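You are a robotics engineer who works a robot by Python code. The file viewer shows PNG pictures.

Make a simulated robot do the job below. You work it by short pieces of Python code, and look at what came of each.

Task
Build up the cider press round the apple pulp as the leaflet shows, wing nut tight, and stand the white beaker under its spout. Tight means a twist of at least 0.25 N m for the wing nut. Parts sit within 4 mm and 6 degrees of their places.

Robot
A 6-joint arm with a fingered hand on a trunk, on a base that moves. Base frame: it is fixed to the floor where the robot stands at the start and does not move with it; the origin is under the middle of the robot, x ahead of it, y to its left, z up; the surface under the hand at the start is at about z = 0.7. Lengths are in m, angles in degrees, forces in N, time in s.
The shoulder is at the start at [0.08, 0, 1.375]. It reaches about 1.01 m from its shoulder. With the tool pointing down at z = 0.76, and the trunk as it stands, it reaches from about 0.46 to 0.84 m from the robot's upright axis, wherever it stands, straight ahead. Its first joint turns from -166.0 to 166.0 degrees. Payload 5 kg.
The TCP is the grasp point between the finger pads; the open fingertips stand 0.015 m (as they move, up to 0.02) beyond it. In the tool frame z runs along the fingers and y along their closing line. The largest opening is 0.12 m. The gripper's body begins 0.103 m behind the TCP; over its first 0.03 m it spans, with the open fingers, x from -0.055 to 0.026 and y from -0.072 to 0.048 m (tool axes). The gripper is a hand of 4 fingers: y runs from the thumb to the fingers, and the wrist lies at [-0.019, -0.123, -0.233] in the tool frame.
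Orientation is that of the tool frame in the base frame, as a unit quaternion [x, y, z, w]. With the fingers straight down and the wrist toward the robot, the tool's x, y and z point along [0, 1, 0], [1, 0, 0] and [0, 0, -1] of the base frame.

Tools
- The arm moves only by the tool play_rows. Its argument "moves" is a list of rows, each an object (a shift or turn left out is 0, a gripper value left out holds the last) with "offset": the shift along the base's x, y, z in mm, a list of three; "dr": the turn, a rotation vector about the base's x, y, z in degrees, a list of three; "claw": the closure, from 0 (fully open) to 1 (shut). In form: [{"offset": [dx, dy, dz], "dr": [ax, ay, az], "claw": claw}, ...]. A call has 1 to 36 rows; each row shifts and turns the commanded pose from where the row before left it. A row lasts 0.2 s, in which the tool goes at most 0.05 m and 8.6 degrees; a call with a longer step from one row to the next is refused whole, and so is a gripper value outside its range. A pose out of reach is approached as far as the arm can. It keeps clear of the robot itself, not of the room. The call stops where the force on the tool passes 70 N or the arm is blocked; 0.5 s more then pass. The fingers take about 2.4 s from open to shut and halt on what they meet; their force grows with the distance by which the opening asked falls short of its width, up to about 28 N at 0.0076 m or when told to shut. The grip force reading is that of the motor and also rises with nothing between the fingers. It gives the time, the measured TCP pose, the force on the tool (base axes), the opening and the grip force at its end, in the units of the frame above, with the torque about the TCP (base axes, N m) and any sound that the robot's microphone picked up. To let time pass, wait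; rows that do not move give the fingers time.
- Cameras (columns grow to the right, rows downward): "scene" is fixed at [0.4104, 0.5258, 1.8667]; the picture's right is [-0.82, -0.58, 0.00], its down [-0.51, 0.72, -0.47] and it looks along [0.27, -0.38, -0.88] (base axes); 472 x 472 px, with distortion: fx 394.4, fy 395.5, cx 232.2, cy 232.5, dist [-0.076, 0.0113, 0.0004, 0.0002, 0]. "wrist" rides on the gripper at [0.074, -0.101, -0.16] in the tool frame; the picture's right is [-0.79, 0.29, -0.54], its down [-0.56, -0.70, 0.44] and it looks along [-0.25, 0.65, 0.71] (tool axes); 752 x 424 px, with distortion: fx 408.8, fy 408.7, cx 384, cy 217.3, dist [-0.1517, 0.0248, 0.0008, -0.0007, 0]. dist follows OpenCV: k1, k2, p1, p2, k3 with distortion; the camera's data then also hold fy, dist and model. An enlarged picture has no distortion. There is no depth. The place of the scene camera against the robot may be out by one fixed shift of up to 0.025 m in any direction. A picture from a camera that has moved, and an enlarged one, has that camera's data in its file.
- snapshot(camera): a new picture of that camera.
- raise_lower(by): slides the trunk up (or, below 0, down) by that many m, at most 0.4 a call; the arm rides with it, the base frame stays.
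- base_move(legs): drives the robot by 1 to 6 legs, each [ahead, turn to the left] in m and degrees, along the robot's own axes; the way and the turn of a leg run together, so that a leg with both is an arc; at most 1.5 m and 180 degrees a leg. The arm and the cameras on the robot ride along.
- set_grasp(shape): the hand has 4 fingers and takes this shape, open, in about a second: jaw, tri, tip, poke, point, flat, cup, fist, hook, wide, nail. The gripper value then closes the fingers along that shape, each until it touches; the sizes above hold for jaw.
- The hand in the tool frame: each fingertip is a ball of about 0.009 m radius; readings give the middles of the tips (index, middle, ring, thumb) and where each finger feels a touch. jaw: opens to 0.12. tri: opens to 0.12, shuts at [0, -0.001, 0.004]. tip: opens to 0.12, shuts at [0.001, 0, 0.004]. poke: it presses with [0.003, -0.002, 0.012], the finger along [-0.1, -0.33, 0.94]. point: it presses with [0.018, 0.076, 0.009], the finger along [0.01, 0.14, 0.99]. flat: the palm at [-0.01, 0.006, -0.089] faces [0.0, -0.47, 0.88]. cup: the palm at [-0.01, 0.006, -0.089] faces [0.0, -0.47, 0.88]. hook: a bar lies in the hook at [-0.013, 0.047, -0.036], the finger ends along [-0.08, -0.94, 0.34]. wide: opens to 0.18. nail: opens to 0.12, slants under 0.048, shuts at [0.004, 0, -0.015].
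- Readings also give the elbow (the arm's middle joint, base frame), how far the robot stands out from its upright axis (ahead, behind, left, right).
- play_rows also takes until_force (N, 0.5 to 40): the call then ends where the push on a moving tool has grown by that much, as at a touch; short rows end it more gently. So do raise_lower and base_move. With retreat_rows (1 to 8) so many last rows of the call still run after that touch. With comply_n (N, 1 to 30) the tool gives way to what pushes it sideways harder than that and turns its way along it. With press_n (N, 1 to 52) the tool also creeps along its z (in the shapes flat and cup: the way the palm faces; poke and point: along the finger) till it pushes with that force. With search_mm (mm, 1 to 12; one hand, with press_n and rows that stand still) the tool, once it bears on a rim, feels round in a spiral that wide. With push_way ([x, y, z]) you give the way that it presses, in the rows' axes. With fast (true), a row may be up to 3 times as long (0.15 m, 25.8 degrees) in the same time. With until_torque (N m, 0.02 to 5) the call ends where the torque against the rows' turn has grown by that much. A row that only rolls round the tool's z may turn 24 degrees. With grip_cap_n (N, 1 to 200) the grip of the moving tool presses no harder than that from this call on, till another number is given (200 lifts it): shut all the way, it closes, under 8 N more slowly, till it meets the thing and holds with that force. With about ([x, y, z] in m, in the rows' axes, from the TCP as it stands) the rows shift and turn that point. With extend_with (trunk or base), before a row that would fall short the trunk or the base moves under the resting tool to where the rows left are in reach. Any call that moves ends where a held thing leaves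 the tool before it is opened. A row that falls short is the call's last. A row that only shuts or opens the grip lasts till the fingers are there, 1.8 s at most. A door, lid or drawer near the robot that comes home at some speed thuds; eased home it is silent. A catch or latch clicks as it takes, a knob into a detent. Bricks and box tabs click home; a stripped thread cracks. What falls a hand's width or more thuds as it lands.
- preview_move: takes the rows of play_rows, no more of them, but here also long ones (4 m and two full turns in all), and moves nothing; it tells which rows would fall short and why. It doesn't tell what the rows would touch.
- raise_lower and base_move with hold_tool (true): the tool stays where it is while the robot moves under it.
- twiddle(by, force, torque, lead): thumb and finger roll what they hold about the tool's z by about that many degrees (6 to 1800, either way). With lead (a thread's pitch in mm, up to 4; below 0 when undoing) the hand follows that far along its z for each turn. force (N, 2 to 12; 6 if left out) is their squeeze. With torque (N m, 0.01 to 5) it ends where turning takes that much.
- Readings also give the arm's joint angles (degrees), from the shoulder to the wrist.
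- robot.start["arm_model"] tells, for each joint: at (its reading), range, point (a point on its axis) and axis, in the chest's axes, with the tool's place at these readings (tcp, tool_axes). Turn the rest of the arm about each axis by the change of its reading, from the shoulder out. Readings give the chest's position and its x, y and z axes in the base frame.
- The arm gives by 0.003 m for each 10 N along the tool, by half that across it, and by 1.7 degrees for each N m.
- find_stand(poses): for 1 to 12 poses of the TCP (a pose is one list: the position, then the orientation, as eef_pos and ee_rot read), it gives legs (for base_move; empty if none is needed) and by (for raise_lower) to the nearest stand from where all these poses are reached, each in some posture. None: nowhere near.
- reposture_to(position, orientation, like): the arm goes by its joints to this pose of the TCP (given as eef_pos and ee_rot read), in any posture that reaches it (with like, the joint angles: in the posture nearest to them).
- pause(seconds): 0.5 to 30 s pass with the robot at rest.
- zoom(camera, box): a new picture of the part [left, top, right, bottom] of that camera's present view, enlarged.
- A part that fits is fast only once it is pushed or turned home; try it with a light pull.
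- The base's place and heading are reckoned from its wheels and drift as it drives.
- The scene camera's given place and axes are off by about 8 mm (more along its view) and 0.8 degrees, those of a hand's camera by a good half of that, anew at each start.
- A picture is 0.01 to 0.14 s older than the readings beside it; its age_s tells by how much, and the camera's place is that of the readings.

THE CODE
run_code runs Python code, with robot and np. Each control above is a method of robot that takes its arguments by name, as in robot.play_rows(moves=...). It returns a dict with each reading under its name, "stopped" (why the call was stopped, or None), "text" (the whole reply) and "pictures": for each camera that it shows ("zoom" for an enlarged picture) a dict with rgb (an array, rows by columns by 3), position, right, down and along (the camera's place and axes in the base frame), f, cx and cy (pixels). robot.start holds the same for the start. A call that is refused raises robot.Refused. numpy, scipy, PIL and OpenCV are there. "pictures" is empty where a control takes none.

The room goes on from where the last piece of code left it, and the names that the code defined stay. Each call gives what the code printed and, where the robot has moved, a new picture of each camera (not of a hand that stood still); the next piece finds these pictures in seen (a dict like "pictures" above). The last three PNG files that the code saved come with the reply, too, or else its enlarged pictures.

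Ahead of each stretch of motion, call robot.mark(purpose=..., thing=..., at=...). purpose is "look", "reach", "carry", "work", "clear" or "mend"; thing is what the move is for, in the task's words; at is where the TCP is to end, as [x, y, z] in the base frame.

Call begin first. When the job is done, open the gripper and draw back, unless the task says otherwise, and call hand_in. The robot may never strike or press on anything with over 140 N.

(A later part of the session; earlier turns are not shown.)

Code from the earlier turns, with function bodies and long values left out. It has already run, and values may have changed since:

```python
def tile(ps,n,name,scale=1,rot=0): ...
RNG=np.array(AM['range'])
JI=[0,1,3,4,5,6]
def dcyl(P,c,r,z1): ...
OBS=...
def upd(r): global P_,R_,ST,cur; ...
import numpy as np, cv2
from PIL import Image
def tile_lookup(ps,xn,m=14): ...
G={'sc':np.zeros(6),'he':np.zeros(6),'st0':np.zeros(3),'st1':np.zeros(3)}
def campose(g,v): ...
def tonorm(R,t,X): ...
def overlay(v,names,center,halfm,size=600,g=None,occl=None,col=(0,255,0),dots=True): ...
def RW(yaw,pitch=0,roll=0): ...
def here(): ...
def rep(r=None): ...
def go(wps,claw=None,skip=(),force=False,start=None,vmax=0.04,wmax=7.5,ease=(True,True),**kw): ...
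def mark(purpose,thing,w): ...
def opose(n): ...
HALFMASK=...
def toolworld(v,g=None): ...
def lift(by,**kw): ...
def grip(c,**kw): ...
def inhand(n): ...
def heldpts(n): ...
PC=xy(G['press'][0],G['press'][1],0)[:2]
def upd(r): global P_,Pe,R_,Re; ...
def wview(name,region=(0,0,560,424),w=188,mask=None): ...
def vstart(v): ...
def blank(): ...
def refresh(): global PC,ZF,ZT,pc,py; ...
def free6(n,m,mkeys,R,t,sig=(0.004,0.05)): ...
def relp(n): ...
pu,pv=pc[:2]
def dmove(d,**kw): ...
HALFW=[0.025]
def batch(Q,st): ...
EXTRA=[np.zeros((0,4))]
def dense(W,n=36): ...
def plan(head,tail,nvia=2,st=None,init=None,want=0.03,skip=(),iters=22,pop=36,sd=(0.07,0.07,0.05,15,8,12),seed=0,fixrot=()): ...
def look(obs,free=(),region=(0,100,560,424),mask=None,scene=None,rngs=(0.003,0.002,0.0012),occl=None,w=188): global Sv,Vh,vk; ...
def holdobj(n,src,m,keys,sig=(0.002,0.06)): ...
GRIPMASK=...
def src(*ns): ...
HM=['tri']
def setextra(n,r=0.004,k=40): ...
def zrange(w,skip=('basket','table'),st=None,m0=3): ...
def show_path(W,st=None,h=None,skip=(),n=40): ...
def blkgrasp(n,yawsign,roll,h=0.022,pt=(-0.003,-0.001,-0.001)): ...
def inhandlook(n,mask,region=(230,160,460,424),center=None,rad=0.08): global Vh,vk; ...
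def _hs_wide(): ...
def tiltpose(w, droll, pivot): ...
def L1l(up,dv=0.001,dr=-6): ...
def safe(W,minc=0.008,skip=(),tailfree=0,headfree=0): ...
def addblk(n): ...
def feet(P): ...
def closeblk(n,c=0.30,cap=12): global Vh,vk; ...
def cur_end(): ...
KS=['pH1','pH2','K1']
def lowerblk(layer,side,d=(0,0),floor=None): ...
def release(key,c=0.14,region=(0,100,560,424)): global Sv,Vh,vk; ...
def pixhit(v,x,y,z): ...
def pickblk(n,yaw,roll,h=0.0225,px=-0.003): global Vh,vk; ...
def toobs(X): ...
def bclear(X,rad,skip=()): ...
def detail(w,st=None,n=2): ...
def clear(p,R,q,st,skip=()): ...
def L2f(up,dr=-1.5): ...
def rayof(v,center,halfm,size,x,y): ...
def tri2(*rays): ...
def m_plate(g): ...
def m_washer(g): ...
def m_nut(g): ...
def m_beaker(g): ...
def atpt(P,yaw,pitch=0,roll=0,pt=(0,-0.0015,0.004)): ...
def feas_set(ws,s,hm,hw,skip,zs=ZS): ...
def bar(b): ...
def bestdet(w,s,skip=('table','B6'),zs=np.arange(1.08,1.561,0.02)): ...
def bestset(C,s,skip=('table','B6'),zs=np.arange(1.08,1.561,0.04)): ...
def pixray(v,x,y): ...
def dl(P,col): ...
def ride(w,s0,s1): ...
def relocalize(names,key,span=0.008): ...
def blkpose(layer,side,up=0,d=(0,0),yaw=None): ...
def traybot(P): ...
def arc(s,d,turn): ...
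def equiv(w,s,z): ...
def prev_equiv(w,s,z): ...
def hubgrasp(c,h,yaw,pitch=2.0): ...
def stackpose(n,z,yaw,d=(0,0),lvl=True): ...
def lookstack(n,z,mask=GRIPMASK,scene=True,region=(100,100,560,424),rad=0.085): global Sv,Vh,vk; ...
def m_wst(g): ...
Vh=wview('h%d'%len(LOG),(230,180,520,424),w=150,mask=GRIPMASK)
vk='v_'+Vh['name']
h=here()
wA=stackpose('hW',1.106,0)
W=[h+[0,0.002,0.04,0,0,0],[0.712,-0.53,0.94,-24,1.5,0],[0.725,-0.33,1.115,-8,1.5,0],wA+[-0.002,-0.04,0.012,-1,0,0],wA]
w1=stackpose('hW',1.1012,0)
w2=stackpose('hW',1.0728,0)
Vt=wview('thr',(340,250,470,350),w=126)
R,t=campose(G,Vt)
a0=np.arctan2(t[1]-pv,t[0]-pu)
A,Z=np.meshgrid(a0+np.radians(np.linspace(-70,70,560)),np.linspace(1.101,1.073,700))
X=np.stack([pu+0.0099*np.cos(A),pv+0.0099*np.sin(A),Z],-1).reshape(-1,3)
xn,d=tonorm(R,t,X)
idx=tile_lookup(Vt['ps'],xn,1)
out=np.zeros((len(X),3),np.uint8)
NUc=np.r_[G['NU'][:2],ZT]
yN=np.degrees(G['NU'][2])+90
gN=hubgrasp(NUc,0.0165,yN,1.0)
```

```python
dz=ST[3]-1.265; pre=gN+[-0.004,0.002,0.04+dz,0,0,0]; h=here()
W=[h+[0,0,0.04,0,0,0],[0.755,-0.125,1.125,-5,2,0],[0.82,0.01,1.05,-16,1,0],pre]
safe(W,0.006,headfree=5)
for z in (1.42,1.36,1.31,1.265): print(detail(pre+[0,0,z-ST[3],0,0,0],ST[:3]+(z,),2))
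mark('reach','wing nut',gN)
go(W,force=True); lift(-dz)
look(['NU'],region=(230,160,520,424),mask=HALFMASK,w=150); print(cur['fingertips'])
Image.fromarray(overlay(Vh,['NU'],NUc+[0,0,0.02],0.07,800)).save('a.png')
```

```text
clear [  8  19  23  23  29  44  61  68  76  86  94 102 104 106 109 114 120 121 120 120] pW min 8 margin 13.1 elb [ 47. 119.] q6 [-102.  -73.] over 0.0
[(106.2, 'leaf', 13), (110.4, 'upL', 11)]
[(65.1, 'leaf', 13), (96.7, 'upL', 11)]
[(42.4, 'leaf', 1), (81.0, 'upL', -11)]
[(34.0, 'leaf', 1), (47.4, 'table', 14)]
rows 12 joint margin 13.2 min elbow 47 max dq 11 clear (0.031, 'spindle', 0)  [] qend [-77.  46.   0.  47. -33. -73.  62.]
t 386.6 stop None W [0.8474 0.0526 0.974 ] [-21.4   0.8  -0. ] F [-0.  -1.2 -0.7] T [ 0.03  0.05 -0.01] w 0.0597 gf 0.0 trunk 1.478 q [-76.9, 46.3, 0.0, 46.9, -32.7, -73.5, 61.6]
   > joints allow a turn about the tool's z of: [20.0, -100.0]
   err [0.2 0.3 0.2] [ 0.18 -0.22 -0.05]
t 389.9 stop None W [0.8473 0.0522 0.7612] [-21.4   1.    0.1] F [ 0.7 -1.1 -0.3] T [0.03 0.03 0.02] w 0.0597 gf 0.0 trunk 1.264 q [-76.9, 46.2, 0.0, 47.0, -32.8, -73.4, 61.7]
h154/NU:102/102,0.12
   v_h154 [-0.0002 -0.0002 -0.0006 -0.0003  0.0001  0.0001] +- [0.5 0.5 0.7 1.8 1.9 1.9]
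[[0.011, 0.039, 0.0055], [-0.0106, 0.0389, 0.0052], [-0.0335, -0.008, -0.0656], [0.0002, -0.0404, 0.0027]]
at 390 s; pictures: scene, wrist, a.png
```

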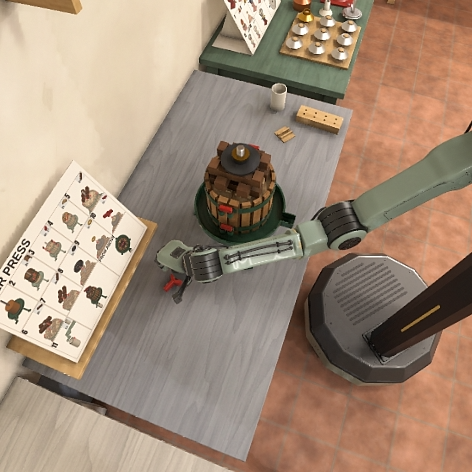

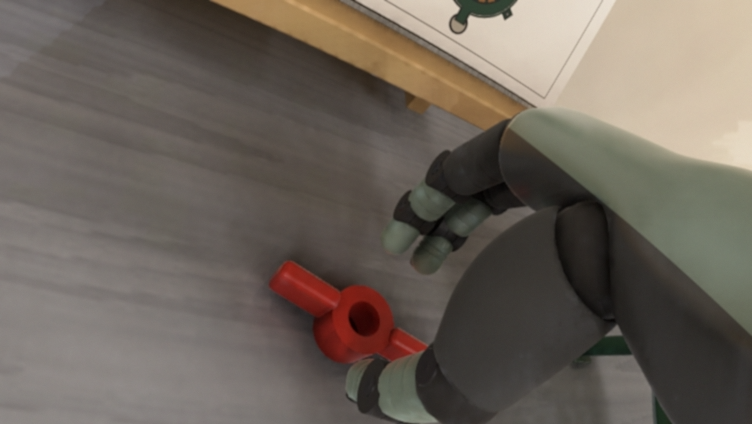

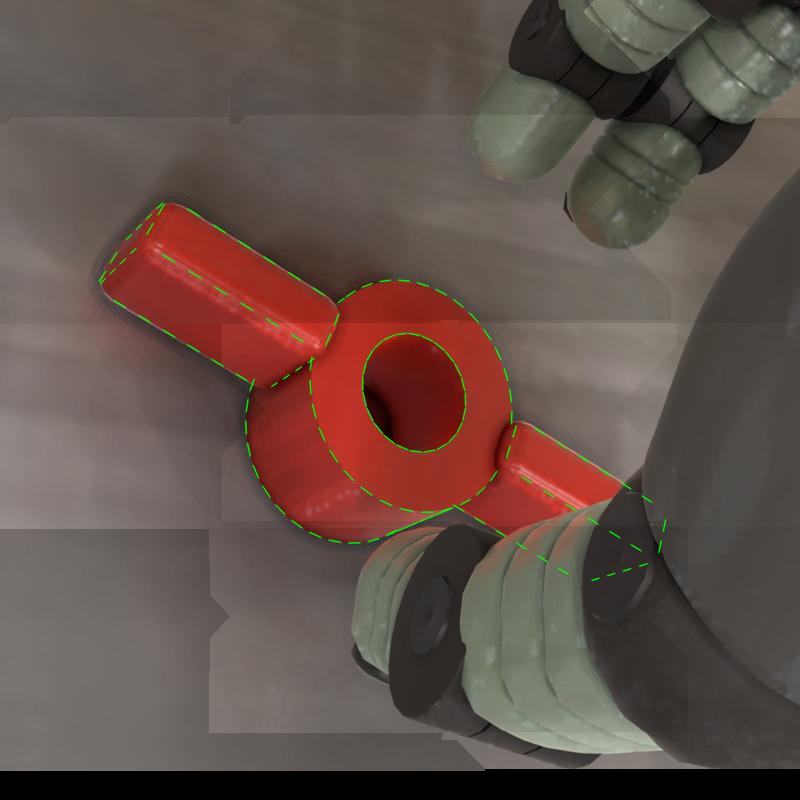

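```python
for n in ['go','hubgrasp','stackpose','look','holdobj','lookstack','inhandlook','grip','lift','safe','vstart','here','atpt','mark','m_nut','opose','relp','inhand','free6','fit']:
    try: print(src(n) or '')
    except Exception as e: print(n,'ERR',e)
print(here(), gN, NUc, yN)
```

```text
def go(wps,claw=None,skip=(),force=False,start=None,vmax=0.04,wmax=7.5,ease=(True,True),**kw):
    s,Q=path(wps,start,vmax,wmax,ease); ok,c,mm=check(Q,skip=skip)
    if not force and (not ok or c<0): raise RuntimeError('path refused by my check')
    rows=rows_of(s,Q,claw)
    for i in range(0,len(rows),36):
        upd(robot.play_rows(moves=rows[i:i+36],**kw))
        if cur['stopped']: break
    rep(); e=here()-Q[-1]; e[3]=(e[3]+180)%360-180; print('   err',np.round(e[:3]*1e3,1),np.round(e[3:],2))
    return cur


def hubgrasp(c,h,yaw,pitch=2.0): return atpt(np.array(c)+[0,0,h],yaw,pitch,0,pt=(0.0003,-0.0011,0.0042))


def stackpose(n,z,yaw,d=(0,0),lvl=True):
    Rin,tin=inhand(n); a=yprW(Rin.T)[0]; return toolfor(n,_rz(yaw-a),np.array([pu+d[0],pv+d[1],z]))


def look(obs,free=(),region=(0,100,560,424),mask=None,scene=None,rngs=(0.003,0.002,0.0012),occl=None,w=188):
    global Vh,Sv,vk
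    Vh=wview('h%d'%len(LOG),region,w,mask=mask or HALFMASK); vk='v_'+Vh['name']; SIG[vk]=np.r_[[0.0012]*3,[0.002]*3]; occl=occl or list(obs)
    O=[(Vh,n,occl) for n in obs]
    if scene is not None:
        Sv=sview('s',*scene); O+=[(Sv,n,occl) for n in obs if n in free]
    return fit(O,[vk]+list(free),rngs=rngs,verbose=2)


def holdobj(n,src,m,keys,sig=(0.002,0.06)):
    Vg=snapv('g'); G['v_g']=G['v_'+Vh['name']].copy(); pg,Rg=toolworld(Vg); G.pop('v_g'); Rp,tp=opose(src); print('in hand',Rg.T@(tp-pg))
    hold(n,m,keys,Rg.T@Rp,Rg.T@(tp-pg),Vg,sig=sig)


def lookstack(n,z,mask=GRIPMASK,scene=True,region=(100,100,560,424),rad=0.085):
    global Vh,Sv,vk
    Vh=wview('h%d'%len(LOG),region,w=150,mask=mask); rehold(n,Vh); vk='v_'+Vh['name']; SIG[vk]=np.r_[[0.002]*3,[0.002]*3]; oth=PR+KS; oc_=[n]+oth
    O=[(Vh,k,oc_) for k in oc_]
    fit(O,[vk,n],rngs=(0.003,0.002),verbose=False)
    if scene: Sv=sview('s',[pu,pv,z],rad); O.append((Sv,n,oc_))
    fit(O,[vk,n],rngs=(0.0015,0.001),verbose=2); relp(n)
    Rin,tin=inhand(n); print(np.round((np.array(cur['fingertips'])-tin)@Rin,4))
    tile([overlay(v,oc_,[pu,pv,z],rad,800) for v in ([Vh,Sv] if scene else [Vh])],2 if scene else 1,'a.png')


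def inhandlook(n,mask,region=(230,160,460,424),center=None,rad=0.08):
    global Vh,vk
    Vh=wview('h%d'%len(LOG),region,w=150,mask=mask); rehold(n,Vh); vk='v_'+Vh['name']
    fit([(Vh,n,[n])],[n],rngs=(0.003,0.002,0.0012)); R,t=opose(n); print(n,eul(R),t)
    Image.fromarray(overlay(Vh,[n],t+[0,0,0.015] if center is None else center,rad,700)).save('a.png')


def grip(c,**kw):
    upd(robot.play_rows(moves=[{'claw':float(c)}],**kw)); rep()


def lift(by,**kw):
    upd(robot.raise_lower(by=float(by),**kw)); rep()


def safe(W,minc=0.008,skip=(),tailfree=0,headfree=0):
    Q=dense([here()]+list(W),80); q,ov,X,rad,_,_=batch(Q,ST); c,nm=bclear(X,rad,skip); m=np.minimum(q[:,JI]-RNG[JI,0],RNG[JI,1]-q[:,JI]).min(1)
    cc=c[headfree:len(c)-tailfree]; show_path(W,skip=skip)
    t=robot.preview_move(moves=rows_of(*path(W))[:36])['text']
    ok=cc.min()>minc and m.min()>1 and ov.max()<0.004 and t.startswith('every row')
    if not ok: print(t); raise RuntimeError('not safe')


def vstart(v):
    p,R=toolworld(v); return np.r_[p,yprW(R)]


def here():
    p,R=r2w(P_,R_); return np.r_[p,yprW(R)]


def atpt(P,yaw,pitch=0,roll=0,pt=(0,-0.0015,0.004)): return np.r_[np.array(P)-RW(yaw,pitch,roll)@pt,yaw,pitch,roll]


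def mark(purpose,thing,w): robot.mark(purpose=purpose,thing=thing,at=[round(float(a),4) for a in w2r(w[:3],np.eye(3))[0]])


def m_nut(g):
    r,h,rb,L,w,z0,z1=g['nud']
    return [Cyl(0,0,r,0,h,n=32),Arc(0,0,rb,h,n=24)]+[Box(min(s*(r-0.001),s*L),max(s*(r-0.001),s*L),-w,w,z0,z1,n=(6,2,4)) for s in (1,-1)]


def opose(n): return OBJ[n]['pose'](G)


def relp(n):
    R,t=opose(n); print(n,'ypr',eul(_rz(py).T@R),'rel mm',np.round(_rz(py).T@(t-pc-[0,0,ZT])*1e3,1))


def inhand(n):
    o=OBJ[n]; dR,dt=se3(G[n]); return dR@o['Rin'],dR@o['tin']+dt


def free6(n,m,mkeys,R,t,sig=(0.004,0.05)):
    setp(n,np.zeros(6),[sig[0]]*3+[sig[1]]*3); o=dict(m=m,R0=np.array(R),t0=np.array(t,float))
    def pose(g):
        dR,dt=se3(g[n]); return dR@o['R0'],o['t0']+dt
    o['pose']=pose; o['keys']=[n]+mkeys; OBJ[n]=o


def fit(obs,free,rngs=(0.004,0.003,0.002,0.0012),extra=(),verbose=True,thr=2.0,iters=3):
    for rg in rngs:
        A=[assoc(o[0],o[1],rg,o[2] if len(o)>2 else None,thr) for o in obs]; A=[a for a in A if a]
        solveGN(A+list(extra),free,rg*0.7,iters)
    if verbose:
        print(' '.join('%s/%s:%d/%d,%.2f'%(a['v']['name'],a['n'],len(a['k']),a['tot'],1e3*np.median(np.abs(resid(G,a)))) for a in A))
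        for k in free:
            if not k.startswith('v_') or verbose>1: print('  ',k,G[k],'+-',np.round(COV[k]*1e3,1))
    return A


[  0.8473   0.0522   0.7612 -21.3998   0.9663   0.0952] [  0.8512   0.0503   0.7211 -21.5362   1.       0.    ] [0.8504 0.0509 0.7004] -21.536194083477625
at 390 s; pictures: none, as the robot has not moved
```

```python
print(G['nud'], cur['fingertips'], cur['opening'] if 'opening' in cur else cur.keys())
print(vstart(Vh)); relp('NU')
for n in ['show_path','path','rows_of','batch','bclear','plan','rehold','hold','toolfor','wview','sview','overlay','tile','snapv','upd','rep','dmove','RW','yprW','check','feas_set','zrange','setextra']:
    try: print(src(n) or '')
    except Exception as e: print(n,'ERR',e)
Image.fromarray(robot.snapshot(camera='wrist')['pictures']['wrist']['rgb']).save('w.png')
Image.fromarray(overlay(Vh,['NU'],np.array(NUc)+[0,0,0.015],0.08,800)).save('a.png')
```

```text
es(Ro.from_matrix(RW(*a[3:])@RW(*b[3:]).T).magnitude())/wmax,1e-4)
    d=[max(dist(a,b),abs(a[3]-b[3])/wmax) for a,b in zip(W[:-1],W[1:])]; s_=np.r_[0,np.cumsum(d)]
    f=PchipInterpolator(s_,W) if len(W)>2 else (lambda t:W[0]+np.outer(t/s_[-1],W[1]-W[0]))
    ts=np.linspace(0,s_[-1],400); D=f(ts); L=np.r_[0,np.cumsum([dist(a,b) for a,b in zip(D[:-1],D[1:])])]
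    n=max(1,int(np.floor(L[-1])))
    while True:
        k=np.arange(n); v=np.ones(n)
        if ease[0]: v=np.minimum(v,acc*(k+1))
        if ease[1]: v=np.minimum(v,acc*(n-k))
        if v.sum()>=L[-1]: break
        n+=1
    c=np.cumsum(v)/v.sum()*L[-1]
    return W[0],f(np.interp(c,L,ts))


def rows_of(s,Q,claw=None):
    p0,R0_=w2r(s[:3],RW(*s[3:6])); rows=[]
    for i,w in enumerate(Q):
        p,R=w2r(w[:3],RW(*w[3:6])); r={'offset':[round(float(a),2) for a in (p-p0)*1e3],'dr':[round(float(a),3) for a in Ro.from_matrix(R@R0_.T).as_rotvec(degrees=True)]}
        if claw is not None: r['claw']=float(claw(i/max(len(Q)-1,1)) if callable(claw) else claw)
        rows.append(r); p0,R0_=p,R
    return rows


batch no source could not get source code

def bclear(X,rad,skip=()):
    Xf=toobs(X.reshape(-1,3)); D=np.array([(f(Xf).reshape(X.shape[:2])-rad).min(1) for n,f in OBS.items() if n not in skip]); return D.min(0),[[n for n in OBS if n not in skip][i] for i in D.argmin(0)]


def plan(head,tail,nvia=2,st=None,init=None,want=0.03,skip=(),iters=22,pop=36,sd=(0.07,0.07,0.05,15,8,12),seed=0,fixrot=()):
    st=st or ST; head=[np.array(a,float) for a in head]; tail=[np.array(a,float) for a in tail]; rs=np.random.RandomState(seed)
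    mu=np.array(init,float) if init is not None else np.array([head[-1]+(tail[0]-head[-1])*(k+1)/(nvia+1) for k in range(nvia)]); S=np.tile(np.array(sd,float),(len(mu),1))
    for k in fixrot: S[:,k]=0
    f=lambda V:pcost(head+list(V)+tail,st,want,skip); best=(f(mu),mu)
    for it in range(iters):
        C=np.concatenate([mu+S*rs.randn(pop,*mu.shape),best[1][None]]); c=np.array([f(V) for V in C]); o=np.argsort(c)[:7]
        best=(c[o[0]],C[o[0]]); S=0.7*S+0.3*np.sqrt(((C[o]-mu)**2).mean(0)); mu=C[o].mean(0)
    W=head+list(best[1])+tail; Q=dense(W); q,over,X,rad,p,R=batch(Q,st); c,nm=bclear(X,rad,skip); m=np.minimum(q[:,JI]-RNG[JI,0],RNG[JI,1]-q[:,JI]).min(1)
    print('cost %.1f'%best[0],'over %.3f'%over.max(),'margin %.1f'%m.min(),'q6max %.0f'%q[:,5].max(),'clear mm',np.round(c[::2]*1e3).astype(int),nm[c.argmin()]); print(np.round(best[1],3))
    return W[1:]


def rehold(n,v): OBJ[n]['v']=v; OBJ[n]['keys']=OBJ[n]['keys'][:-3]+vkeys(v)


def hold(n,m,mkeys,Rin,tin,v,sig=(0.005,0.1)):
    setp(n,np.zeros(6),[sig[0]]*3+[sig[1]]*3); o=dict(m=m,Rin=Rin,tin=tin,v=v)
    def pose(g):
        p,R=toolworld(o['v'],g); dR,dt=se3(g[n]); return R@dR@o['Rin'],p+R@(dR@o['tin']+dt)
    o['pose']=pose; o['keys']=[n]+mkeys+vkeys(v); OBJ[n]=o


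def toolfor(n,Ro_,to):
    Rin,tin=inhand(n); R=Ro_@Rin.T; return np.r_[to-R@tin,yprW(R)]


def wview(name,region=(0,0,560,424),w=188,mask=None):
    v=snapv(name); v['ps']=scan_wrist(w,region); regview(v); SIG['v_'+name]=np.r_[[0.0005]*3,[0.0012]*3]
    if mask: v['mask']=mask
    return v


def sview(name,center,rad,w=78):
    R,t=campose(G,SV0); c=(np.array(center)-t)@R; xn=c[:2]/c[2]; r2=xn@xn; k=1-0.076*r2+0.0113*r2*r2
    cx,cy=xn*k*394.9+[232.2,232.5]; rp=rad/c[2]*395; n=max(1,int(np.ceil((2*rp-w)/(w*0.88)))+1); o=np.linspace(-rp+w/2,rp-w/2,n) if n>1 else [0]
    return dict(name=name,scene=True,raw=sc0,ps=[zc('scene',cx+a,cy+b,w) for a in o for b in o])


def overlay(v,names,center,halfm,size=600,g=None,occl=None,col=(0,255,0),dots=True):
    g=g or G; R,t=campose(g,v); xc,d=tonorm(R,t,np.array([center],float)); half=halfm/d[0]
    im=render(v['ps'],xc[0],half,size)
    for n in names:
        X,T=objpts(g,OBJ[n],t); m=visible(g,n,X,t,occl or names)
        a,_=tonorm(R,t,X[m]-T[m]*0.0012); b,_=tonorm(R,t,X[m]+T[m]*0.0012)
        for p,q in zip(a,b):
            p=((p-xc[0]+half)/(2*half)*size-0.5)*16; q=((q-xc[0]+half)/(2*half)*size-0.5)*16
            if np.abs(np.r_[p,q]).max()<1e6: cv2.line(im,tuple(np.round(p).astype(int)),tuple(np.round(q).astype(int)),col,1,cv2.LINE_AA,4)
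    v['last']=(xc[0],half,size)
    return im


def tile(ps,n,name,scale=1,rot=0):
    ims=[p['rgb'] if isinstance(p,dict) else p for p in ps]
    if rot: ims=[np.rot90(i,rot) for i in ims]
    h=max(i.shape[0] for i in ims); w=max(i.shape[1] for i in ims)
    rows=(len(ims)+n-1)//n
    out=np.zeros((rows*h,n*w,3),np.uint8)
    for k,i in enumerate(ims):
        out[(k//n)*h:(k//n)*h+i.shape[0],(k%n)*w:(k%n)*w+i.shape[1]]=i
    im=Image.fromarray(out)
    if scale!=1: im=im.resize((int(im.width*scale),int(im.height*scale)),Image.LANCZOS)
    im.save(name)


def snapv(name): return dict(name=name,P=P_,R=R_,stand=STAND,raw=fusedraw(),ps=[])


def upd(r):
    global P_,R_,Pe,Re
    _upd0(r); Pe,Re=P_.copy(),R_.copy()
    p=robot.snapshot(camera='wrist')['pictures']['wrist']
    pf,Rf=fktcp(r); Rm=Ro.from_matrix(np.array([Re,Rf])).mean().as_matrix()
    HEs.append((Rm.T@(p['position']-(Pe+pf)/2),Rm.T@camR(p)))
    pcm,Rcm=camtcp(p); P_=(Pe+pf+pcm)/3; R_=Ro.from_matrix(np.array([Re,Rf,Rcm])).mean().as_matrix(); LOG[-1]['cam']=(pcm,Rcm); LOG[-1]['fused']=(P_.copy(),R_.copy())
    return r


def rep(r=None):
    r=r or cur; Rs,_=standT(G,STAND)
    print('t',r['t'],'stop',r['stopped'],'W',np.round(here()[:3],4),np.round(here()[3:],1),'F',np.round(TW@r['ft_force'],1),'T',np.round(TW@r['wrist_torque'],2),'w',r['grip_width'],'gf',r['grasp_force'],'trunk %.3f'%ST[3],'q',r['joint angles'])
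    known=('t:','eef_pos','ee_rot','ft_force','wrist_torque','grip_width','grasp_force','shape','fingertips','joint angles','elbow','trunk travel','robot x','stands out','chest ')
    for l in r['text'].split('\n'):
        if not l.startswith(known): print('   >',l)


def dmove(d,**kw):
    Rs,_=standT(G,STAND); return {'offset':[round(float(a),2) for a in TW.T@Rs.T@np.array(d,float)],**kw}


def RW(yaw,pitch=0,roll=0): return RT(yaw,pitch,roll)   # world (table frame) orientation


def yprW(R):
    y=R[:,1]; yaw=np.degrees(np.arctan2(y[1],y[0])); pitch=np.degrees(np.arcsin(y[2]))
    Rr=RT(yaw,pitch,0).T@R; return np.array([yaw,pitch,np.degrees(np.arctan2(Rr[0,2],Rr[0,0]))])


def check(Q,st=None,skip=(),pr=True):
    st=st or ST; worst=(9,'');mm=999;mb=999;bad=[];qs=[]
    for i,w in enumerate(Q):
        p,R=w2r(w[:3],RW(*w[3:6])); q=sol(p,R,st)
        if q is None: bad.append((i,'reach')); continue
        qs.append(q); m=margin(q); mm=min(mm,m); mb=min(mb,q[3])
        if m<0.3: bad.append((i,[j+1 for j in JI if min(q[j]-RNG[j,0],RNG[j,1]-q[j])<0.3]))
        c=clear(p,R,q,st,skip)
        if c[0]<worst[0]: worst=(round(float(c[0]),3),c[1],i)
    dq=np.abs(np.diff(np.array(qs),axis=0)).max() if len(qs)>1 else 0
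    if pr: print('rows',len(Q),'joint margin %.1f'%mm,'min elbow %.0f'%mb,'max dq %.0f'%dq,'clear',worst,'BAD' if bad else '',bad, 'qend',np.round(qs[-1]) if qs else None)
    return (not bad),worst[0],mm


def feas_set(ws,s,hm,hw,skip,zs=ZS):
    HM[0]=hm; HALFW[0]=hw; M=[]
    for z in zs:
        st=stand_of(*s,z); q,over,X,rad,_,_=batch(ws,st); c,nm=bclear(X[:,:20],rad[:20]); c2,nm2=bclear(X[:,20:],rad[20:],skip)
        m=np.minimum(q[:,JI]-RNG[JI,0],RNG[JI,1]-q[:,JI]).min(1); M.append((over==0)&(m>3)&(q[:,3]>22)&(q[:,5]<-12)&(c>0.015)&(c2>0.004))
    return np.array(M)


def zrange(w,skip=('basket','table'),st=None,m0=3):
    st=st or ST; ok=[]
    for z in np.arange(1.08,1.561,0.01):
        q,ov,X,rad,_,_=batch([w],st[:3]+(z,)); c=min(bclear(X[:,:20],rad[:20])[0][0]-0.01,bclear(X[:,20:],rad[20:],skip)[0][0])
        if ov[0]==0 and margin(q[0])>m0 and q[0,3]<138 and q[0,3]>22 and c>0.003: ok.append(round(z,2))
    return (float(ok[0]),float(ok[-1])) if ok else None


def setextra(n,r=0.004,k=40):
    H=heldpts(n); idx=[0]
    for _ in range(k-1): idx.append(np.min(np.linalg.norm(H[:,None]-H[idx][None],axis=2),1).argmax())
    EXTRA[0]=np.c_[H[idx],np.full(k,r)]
at 390 s; pictures: w.png, a.png
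```

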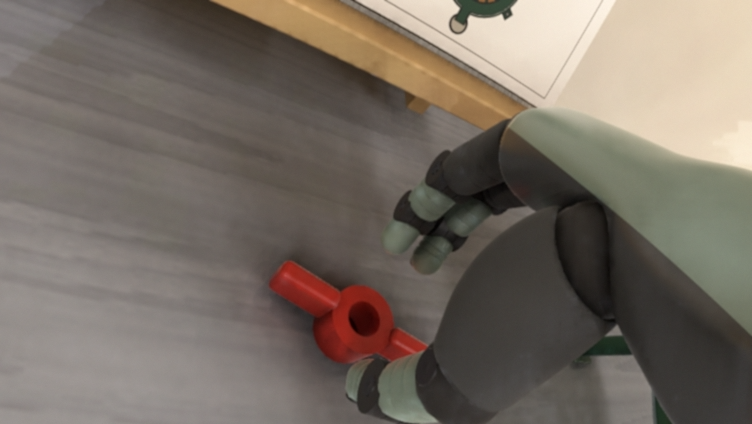

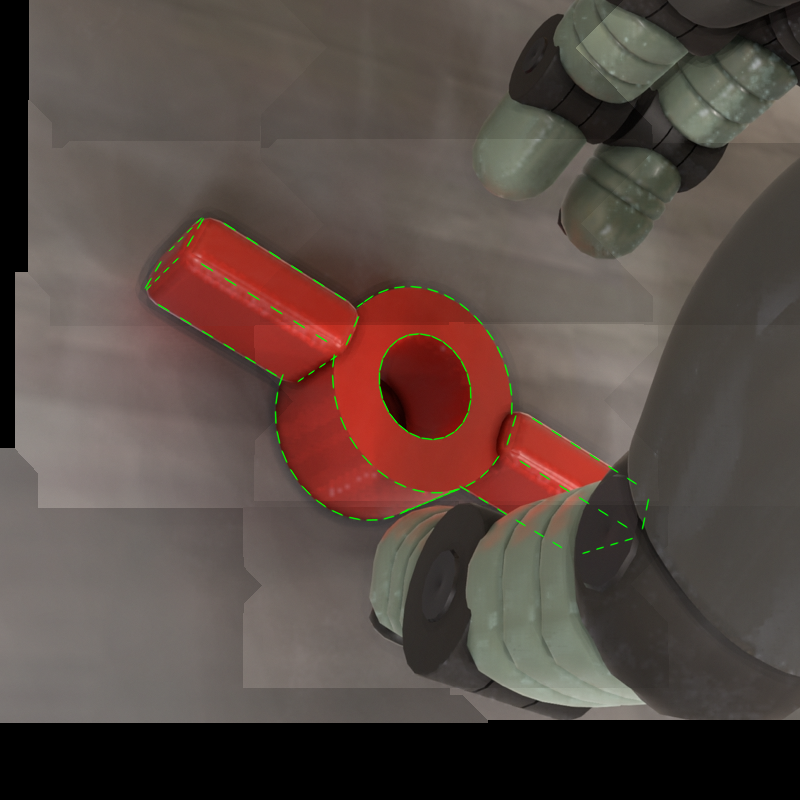

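```python
print(G['nud'], cur['fingertips'], cur['grip_width'], vstart(Vh))
mark('reach','wing nut',gN)
go([gN],claw=0.55,start=vstart(Vh),vmax=0.02,skip=('table',))
look(['NU'],region=(230,160,480,424),w=150)
print(vstart(Vh),gN); Rp,tp=opose('NU'); p,R=toolworld(Vh); print('tips rel nut',np.round(((np.array(cur['fingertips'])@R.T+p)-tp)@Rp,4))
Image.fromarray(overlay(Vh,['NU'],np.array(NUc)+[0,0,0.015],0.07,800)).save('a.png')
```

```text
[0.0201 0.0252 0.0102 0.0538 0.0048 0.006  0.0281] [[0.011, 0.039, 0.0055], [-0.0106, 0.0389, 0.0052], [-0.0335, -0.008, -0.0656], [0.0002, -0.0404, 0.0027]] 0.0597 [  0.8471   0.052    0.7606 -21.3913   0.9645   0.0789]
rows 4 joint margin 34.2 min elbow 36 max dq 4 clear (0.03, 'leaf', 3)  [] qend [-77.  48.   0.  36. -35. -66.  67.]
t 391.2 stop None W [0.8515 0.0506 0.7217] [-21.4   0.9   0.1] F [ 0.5 -0.4  0.3] T [0.02 0.   0.04] w 0.054 gf 0.1 trunk 1.264 q [-76.6, 48.4, 0.0, 36.0, -34.5, -65.9, 66.6]
   > joints allow a turn about the tool's z of: [0.0, -90.0]
   err [0.3 0.3 0.5] [ 0.17 -0.06  0.09]
h155/NU:94/94,0.13
   v_h155 [-0.0001 -0.0001 -0.0004 -0.0002 -0.      0.0001] +- [0.5 0.5 0.6 1.9 1.9 1.9]
[  0.8514   0.0505   0.7213 -21.3629   0.9413   0.0782] [  0.8512   0.0503   0.7211 -21.5362   1.       0.    ]
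tips rel nut [[-0.0113  0.0374  0.0165]
 [ 0.0109  0.0376  0.0167]
 [ 0.0336 -0.0078  0.0863]
 [ 0.0012 -0.0349  0.018 ]]
at 391 s; pictures: scene, wrist, a.png
```

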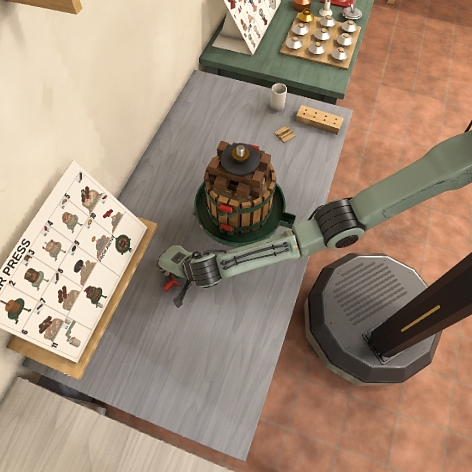

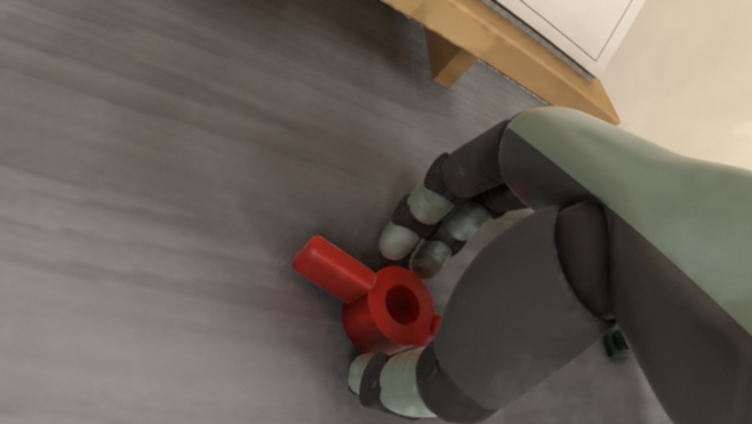

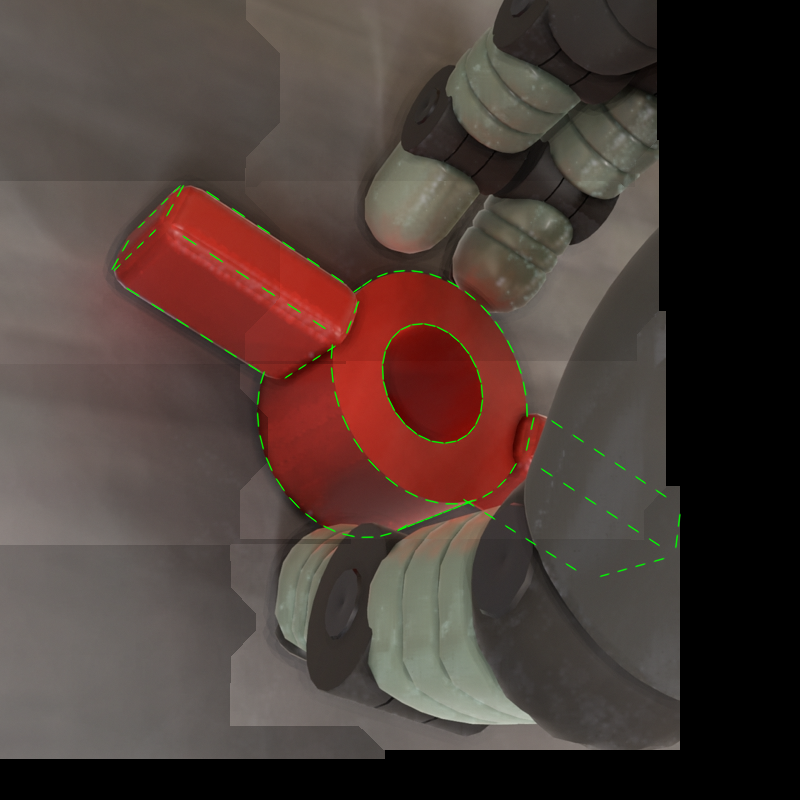

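```python
d=-RW(*gN[3:])[:,1]*2.0; d[2]=0
upd(robot.play_rows(moves=[dmove(d,claw=0.58),{'claw':0.8}],grip_cap_n=16)); rep()
print(cur['fingertips'])
look(['NU'],region=(230,160,480,424),w=150,mask=GRIPMASK)
holdobj('hN','NU',m_nut,['nud'])
inhandlook('hN',GRIPMASK)
Rin,tin=inhand('hN'); print(np.round((np.array(cur['fingertips'])-tin)@Rin,4))
```

```text
t 392.7 stop None W [0.85   0.0514 0.7214] [-21.3   0.9   0.2] F [0.1 0.3 0.6] T [ 0.01 -0.01  0.  ] w 0.031 gf 16.3 trunk 1.264 q [-76.7, 48.1, 0.0, 36.6, -34.5, -66.2, 66.5]
   > touch: [[0.0081, 0.0172, 0.0062], [-0.0101, 0.0188, 0.0051], -, [-0.0011, -0.0197, 0.0035]]
   > joints allow a turn about the tool's z of: [10.0, -90.0]
[[0.0106, 0.0252, 0.0047], [-0.0118, 0.025, 0.0052], [-0.0321, -0.0079, -0.0719], [-0.0001, -0.0255, 0.0043]]
h156/NU:62/62,0.09
   v_h156 [ 0.     -0.0002 -0.0007 -0.     -0.     -0.0001] +- [0.5 0.5 0.7 1.9 1.9 1.9]
in hand [-0.0001  0.0001  0.0203]
h156/hN:62/62,0.09
   hN [ 0.0001 -0.0002 -0.0003  0.011   0.0023 -0.0005] +- [ 0.4  0.6  0.9 19.4 19.4 16.4]
hN [-111.5     0.13   -0.63] [0.85   0.0515 0.7014]
[[-0.0106  0.0251  0.016 ]
 [ 0.0118  0.025   0.0155]
 [ 0.0323 -0.0099  0.0917]
 [ 0.0003 -0.0255  0.015 ]]
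at 393 s; pictures: scene, wrist, a.png
```

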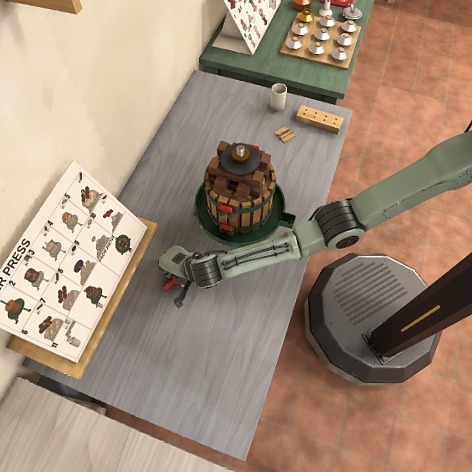

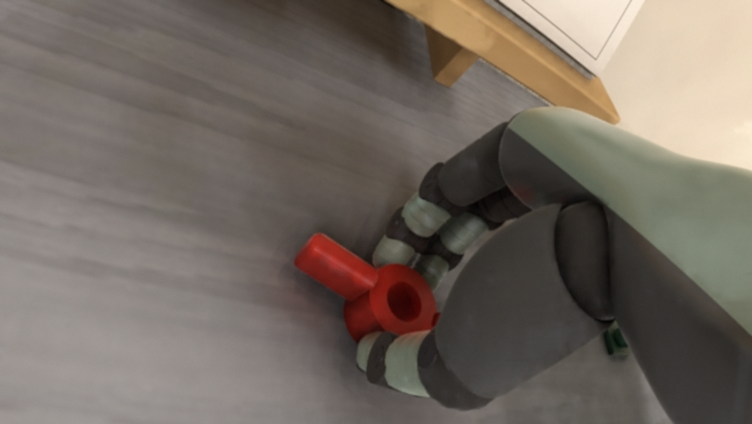

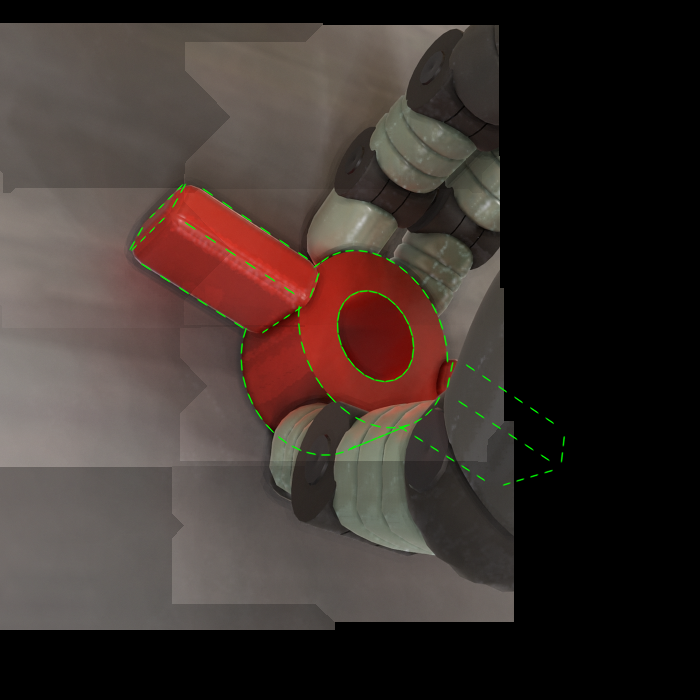

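```python
print(cur['text'])
print(list(OBS)); print(ST)
HM[0]='tri'; HALFW[0]=0.025; setextra('hN')
for zt in (1.47,1.50,1.53,1.555):
  for z in (1.106,1.076):
    ys=np.arange(-110,131,10); ws=[stackpose('hN',z,y) for y in ys]
    q,ov,X,rad,_,_=batch(ws,ST[:3]+(zt,)); c,nm=bclear(X[:,:20],rad[:20]); m=np.minimum(q[:,JI]-RNG[JI,0],RNG[JI,1]-q[:,JI])
    print(zt,z,' '.join('%d:%s'%(y,('X' if o>0 else '%d(j%d)'%(mm.min(),JI[mm.argmin()]+1))) for y,o,mm in zip(ys,ov,m)))
print(np.round(q)); print(c)
blank()
```

```text
t: 392.7
eef_pos: [0.814, 0.2642, 0.7218]
ee_rot: [0.748, 0.664, 0.007, 0.005]
ft_force: [0.0, 0.3, 0.6]
wrist_torque: [0.01, -0.01, 0.0]
grip_width: 0.031
grasp_force: 16.3
shape: tri
fingertips: [[0.0106, 0.0252, 0.0047], [-0.0118, 0.025, 0.0052], [-0.0321, -0.0079, -0.0719], [-0.0001, -0.0255, 0.0043]]
touch: [[0.0081, 0.0172, 0.0062], [-0.0101, 0.0188, 0.0051], -, [-0.0011, -0.0197, 0.0035]]
joint angles: [-76.7, 48.1, 0.0, 36.6, -34.5, -66.2, 66.5]
elbow: [0.4722, 0.0008, 1.0222]
joints allow a turn about the tool's z of: [10.0, -90.0]
trunk travel left (down, up): [-0.545, 0.295]
robot x, y, heading: [0.1924, -0.2222, -26.3]
stands out: [0.42, 0.296, 0.754, 0.338]
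chest position: [0.1935, -0.2184, 1.2645]
chest axes: [[0.8984, -0.4391, -0.0001], [0.4391, 0.8984, -0.0003], [0.0002, 0.0003, 1.0]]
['table', 'wall', 'tray', 'spindle', 'leaf', 'pulp', 'lefttable', 'beaker', 'basket', 'upR', 'upL', 'holder', 'green', 'spout', 'feet', 'K1', 'K2', 'K3', 'K4', 'K5', 'K6', 'pP', 'pW']
(0.1935, -0.2184, -26.047432652414077, 1.2645)
1.47 1.106 -110:-25(j6) -100:-21(j6) -90:-17(j6) -80:-13(j6) -70:-9(j6) -60:-5(j6) -50:-1(j6) -40:1(j6) -30:4(j6) -20:7(j6) -10:9(j6) 0:10(j6) 10:11(j6) 20:11(j6) 30:10(j6) 40:8(j6) 50:6(j6) 60:4(j6) 70:1(j6) 80:-1(j6) 90:-5(j6) 100:-8(j6) 110:-12(j6) 120:-16(j6) 130:-19(j6)
1.47 1.076 -110:-23(j6) -100:-19(j6) -90:-15(j6) -80:-11(j6) -70:-7(j6) -60:-2(j6) -50:1(j6) -40:5(j6) -30:8(j6) -20:11(j6) -10:13(j6) 0:15(j6) 10:15(j6) 20:15(j6) 30:14(j6) 40:12(j6) 50:10(j6) 60:7(j6) 70:4(j6) 80:1(j6) 90:-2(j6) 100:-6(j6) 110:-10(j6) 120:-13(j6) 130:-17(j6)
1.5 1.106 -110:-23(j6) -100:-19(j6) -90:-15(j6) -80:-11(j6) -70:-7(j6) -60:-2(j6) -50:1(j6) -40:5(j6) -30:8(j6) -20:11(j6) -10:13(j6) 0:15(j6) 10:15(j6) 20:15(j6) 30:14(j6) 40:12(j6) 50:10(j6) 60:7(j6) 70:4(j6) 80:1(j6) 90:-2(j6) 100:-6(j6) 110:-10(j6) 120:-13(j6) 130:-17(j6)
1.5 1.076 -110:-20(j6) -100:-16(j6) -90:-12(j6) -80:-8(j6) -70:-4(j6) -60:0(j6) -50:4(j6) -40:8(j6) -30:12(j6) -20:15(j6) -10:18(j6) 0:19(j6) 10:20(j6) 20:20(j6) 30:19(j6) 40:17(j6) 50:14(j6) 60:11(j6) 70:7(j6) 80:4(j6) 90:0(j6) 100:-3(j6) 110:-7(j6) 120:-10(j6) 130:-14(j6)
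1.53 1.106 -110:-20(j6) -100:-16(j6) -90:-12(j6) -80:-8(j6) -70:-4(j6) -60:0(j6) -50:4(j6) -40:8(j6) -30:12(j6) -20:15(j6) -10:18(j6) 0:19(j6) 10:20(j6) 20:20(j6) 30:19(j6) 40:17(j6) 50:14(j6) 60:11(j6) 70:7(j6) 80:4(j6) 90:0(j6) 100:-3(j6) 110:-7(j6) 120:-10(j6) 130:-14(j6)
1.53 1.076 -110:-17(j6) -100:-13(j6) -90:-9(j6) -80:-5(j6) -70:-1(j6) -60:3(j6) -50:7(j6) -40:12(j6) -30:16(j6) -20:19(j6) -10:22(j6) 0:24(j6) 10:25(j6) 20:25(j6) 30:23(j6) 40:21(j6) 50:18(j6) 60:14(j6) 70:11(j6) 80:7(j6) 90:3(j6) 100:0(j6) 110:-4(j6) 120:-7(j6) 130:-11(j6)
1.555 1.106 -110:-17(j6) -100:-14(j6) -90:-10(j6) -80:-6(j6) -70:-1(j6) -60:2(j6) -50:7(j6) -40:11(j6) -30:15(j6) -20:19(j6) -10:22(j6) 0:23(j6) 10:24(j6) 20:24(j6) 30:22(j6) 40:20(j6) 50:17(j6) 60:14(j6) 70:10(j6) 80:6(j6) 90:2(j6) 100:-1(j6) 110:-4(j6) 120:-8(j6) 130:-11(j6)
1.555 1.076 -110:-14(j6) -100:-11(j6) -90:-7(j6) -80:-3(j6) -70:1(j6) -60:6(j6) -50:10(j6) -40:15(j6) -30:19(j6) -20:23(j6) -10:26(j6) 0:28(j6) 10:29(j2) 20:28(j6) 30:27(j6) 40:24(j6) 50:21(j6) 60:17(j6) 70:14(j6) 80:9(j6) 90:5(j6) 100:1(j6) 110:-1(j6) 120:-5(j6) 130:-8(j6)
[[ -64.   39.    0.   68.  -36. -129.  115.]
 [ -65.   36.    0.   73.  -40. -126.  105.]
 [ -65.   33.    0.   79.  -42. -122.   95.]
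 [ -66.   30.    0.   85.  -43. -118.   85.]
 [ -66.   27.    0.   90.  -43. -114.   76.]
 [ -66.   24.    0.   95.  -41. -109.   68.]
 [ -65.   21.    0.   99.  -38. -104.   59.]
 [ -63.   18.    0.  103.  -34. -100.   50.]
 [ -61.   16.    0.  107.  -29.  -95.   41.]
 [ -59.   14.    0.  109.  -23.  -91.   31.]
 [ -56.   13.    0.  111.  -16.  -88.   21.]
 [ -53.   13.    0.  111.   -8.  -86.   11.]
 [ -50.   13.    0.  111.    0.  -86.   -0.]
 [ -47.   14.    0.  110.    8.  -86.  -11.]
 [ -45.   15.    0.  108.   16.  -88.  -21.]
 [ -43.   17.    0.  105.   23.  -90.  -31.]
 [ -41.   19.    0.  102.   28.  -93.  -41.]
 [ -40.   22.    0.   98.   33.  -97.  -50.]
 [ -39.   25.    0.   93.   37. -101.  -59.]
 [ -39.   28.    0.   88.   40. -105.  -67.]
 [ -39.   31.    0.   83.   41. -109.  -76.]
 [ -40.   34.    0.   77.   42. -113.  -85.]
 [ -41.   37.    0.   71.   41. -117.  -94.]
 [ -42.   40.    0.   65.   39. -120. -103.]
 [ -43.   43.    0.   60.   36. -123. -113.]]
[0.0987 0.0987 0.0987 0.0987 0.0987 0.0987 0.0987 0.0987 0.0987 0.0987 0.0987 0.0987 0.0987 0.0987 0.0987 0.0987 0.0987 0.0987 0.0987 0.0987 0.0987 0.0987
 0.0987 0.0987 0.0987]
at 393 s; pictures: z.png
```

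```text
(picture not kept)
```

```python
wT=stackpose('hN',1.107,75); print(wT)
h0=here(); 
# check straight-up lift
Qs=[h0]
for dz in np.linspace(0.01,0.29,15):
    w=h0.copy(); w[2]+=dz; q,ov,X,rad,_,_=batch([w],ST[:3]+(ST[3]+dz,)); c,nm=bclear(X,rad,('table',)); print(round(dz,2),np.round(c,3),nm,end='; ')
st2=ST[:3]+(1.555,); s=h0.copy(); s[2]+=1.555-ST[3]
up=wT.copy(); up[2]+=0.022
W=plan([s],[up,wT],nvia=2,st=st2,init=[[0.84,0.0,1.10,0,1,0],[0.77,-0.14,1.165,55,1,0]],fixrot=(4,5),want=0.03)
blank()
```

```text
[ 0.7379 -0.1974  1.127  75.      1.5724  0.0304]
0.01 [0.037] ['leaf']; 0.03 [0.037] ['leaf']; 0.05 [0.037] ['leaf']; 0.07 [0.039] ['leaf']; 0.09 [0.048] ['leaf']; 0.11 [0.06] ['leaf']; 0.13 [0.071] ['leaf']; 0.15 [0.078] ['tray']; 0.17 [0.084] ['tray']; 0.19 [0.094] ['tray']; 0.21 [0.104] ['upL']; 0.23 [0.104] ['upL']; 0.25 [0.104] ['upL']; 0.27 [0.104] ['upL']; 0.29 [0.106] ['upL']; cost 21.3 over 0.000 margin 6.4 q6max -66 clear mm [106 101  99  99  93  87  80  72  67  66  67  71  68  55  44  30  26  24] spindle
[[ 0.828 -0.023  1.08  13.862  1.     0.   ]
 [ 0.76  -0.144  1.149 60.695  1.     0.   ]]
at 393 s; pictures: z.png
```

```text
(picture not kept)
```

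```python
mark('carry','wing nut',wT)
lift(1.555-ST[3])
Wn=[np.array([0.815,-0.04,1.105,20,1.2,0]),np.array([0.752,-0.168,1.152,66,1.5,0]),wT]
Q=dense([here()]+Wn,60); H=heldpts('hN')
print([round(float(min(OBS[k](toobs(w[:3]+H@RW(*w[3:]).T)).min() for k in ('spindle','pP','pW','K5','K6','basket')))*1e3) for w in Q])
safe(Wn,0.008,tailfree=6)
blank()
```

```text
t 396.5 stop None W [0.8497 0.052  1.012 ] [-21.4   0.9   0.1] F [-0.1  0.1 -2.9] T [0.02 0.01 0.01] w 0.0311 gf 16.0 trunk 1.557 q [-76.7, 48.3, 0.0, 35.8, -34.6, -65.8, 66.9]
   > touch: [[0.009, 0.0184, 0.0052], [-0.01, 0.0193, 0.0044], -, [-0.0009, -0.0189, 0.0041]]
[2, -2, -6, -8, -9, -13, -14, -15, -14, -10, -6, -4, -4, -3, -5, -2, 2, 5, 8, 11, 14, 15, 15, 16, 16, 16, 14, 9, 6, 5, 4, 7, 10, 14, 19, 25, 31, 37, 43, 49, 56, 62, 69, 75, 82, 87, 91, 95, 98, 102, 105, 109, 113, 117, 121, 124, 126, 127, 127, 129]
clear [106 101 100 100  96  91  88  81  75  71  68  68  69  69  61  51  43  35  28  13] spindle min 8 margin 8.8 elb [36. 97.] q6 [-106.  -66.] over 0.0
at 396 s; pictures: scene, wrist, z.png
```

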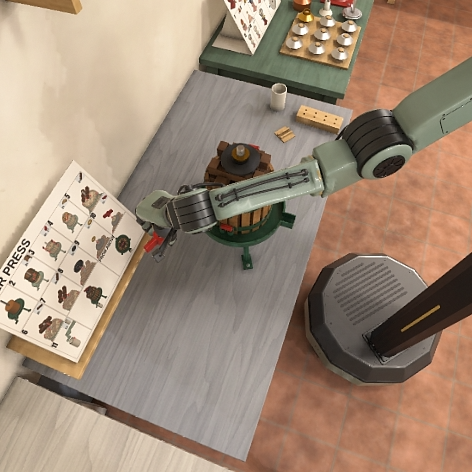

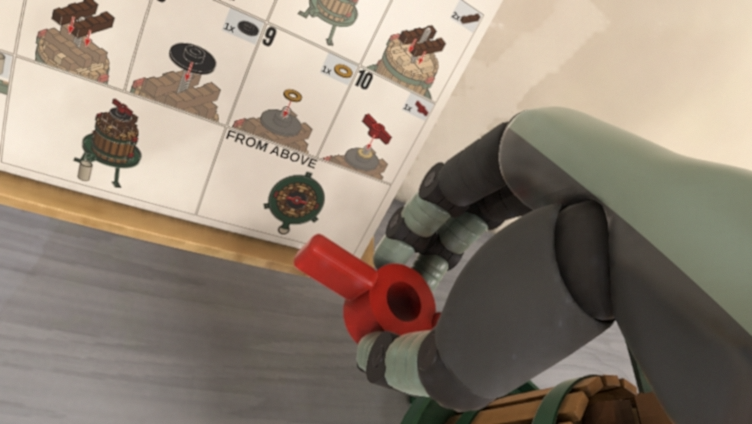

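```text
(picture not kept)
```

```python
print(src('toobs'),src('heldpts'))
out=[]
for w in Q:
    X=w[:3]+H@RW(*w[3:]).T; r=np.hypot(X[:,0]-pu,X[:,1]-pv)
    out.append(round(1e3*min(np.hypot(np.maximum(r-R0,0),np.maximum(X[:,2]-z0,0)).min() for R0,z0 in ((0.0105,1.099),(0.07,1.077),(0.125,1.05)))))
print(out)
a=robot.zoom(camera='wrist',box=[310,70,440,200])['pictures']['zoom']['rgb']; b=robot.zoom(camera='wrist',box=[235,135,365,265])['pictures']['zoom']['rgb'];c=robot.zoom(camera='wrist',box=[45,80,175,210])['pictures']['zoom']['rgb']
tile([a,b,c],3,'a.png',scale=1900/(3*a.shape[1]))
```

```text
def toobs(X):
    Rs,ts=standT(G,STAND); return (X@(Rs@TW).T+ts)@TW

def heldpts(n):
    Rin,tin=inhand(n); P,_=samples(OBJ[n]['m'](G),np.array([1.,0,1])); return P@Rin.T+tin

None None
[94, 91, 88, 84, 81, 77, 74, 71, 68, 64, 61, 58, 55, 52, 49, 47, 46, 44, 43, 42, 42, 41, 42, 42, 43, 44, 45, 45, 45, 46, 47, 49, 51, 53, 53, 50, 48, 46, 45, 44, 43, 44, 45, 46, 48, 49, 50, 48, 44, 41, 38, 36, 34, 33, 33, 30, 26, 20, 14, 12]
at 396 s; pictures: a.png
```

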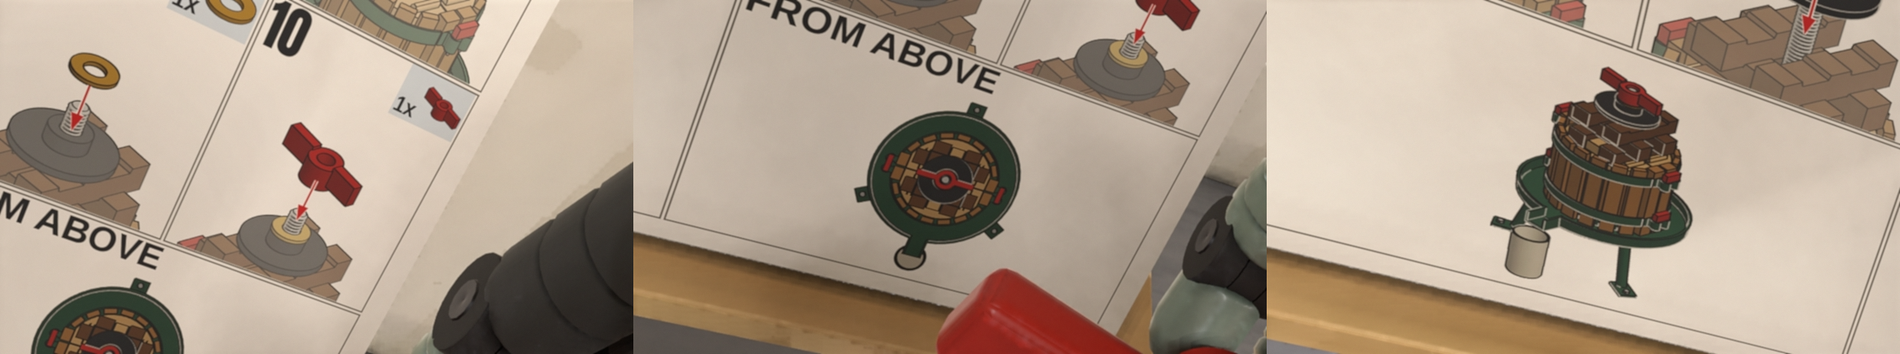

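```python
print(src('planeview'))
zL=robot.zoom(camera='wrist',box=[232,150,357,260])['pictures']['zoom']; print(zL['rgb'].shape, zL['f'],zL['cx'],zL['cy'])
zL2=robot.zoom(camera='wrist',box=[180,90,420,290])['pictures']['zoom']; print(zL2['rgb'].shape)
zL3=robot.zoom(camera='wrist',box=[50,85,175,200])['pictures']['zoom']
Image.fromarray(zL['rgb']).resize((zL['rgb'].shape[1]*2,zL['rgb'].shape[0]*2),Image.LANCZOS).save('a.png'); Image.fromarray(zL2['rgb']).resize((zL2['rgb'].shape[1]*2,zL2['rgb'].shape[0]*2),Image.LANCZOS).save('b.png'); Image.fromarray(zL3['rgb']).resize((zL3['rgb'].shape[1]*2,zL3['rgb'].shape[0]*2),Image.LANCZOS).save('c.png')
```

```text
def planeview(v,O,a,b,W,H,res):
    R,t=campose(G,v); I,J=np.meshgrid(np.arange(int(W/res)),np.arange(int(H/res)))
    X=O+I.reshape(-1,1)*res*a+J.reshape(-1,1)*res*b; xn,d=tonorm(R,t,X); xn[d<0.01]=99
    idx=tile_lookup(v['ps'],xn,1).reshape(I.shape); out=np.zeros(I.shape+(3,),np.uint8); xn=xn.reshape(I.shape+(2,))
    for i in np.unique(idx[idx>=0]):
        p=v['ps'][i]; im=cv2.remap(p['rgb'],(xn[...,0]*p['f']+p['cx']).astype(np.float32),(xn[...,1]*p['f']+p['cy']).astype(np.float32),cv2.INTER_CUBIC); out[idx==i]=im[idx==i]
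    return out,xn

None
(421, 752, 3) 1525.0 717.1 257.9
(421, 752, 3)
at 396 s; pictures: a.png, b.png, c.png
```

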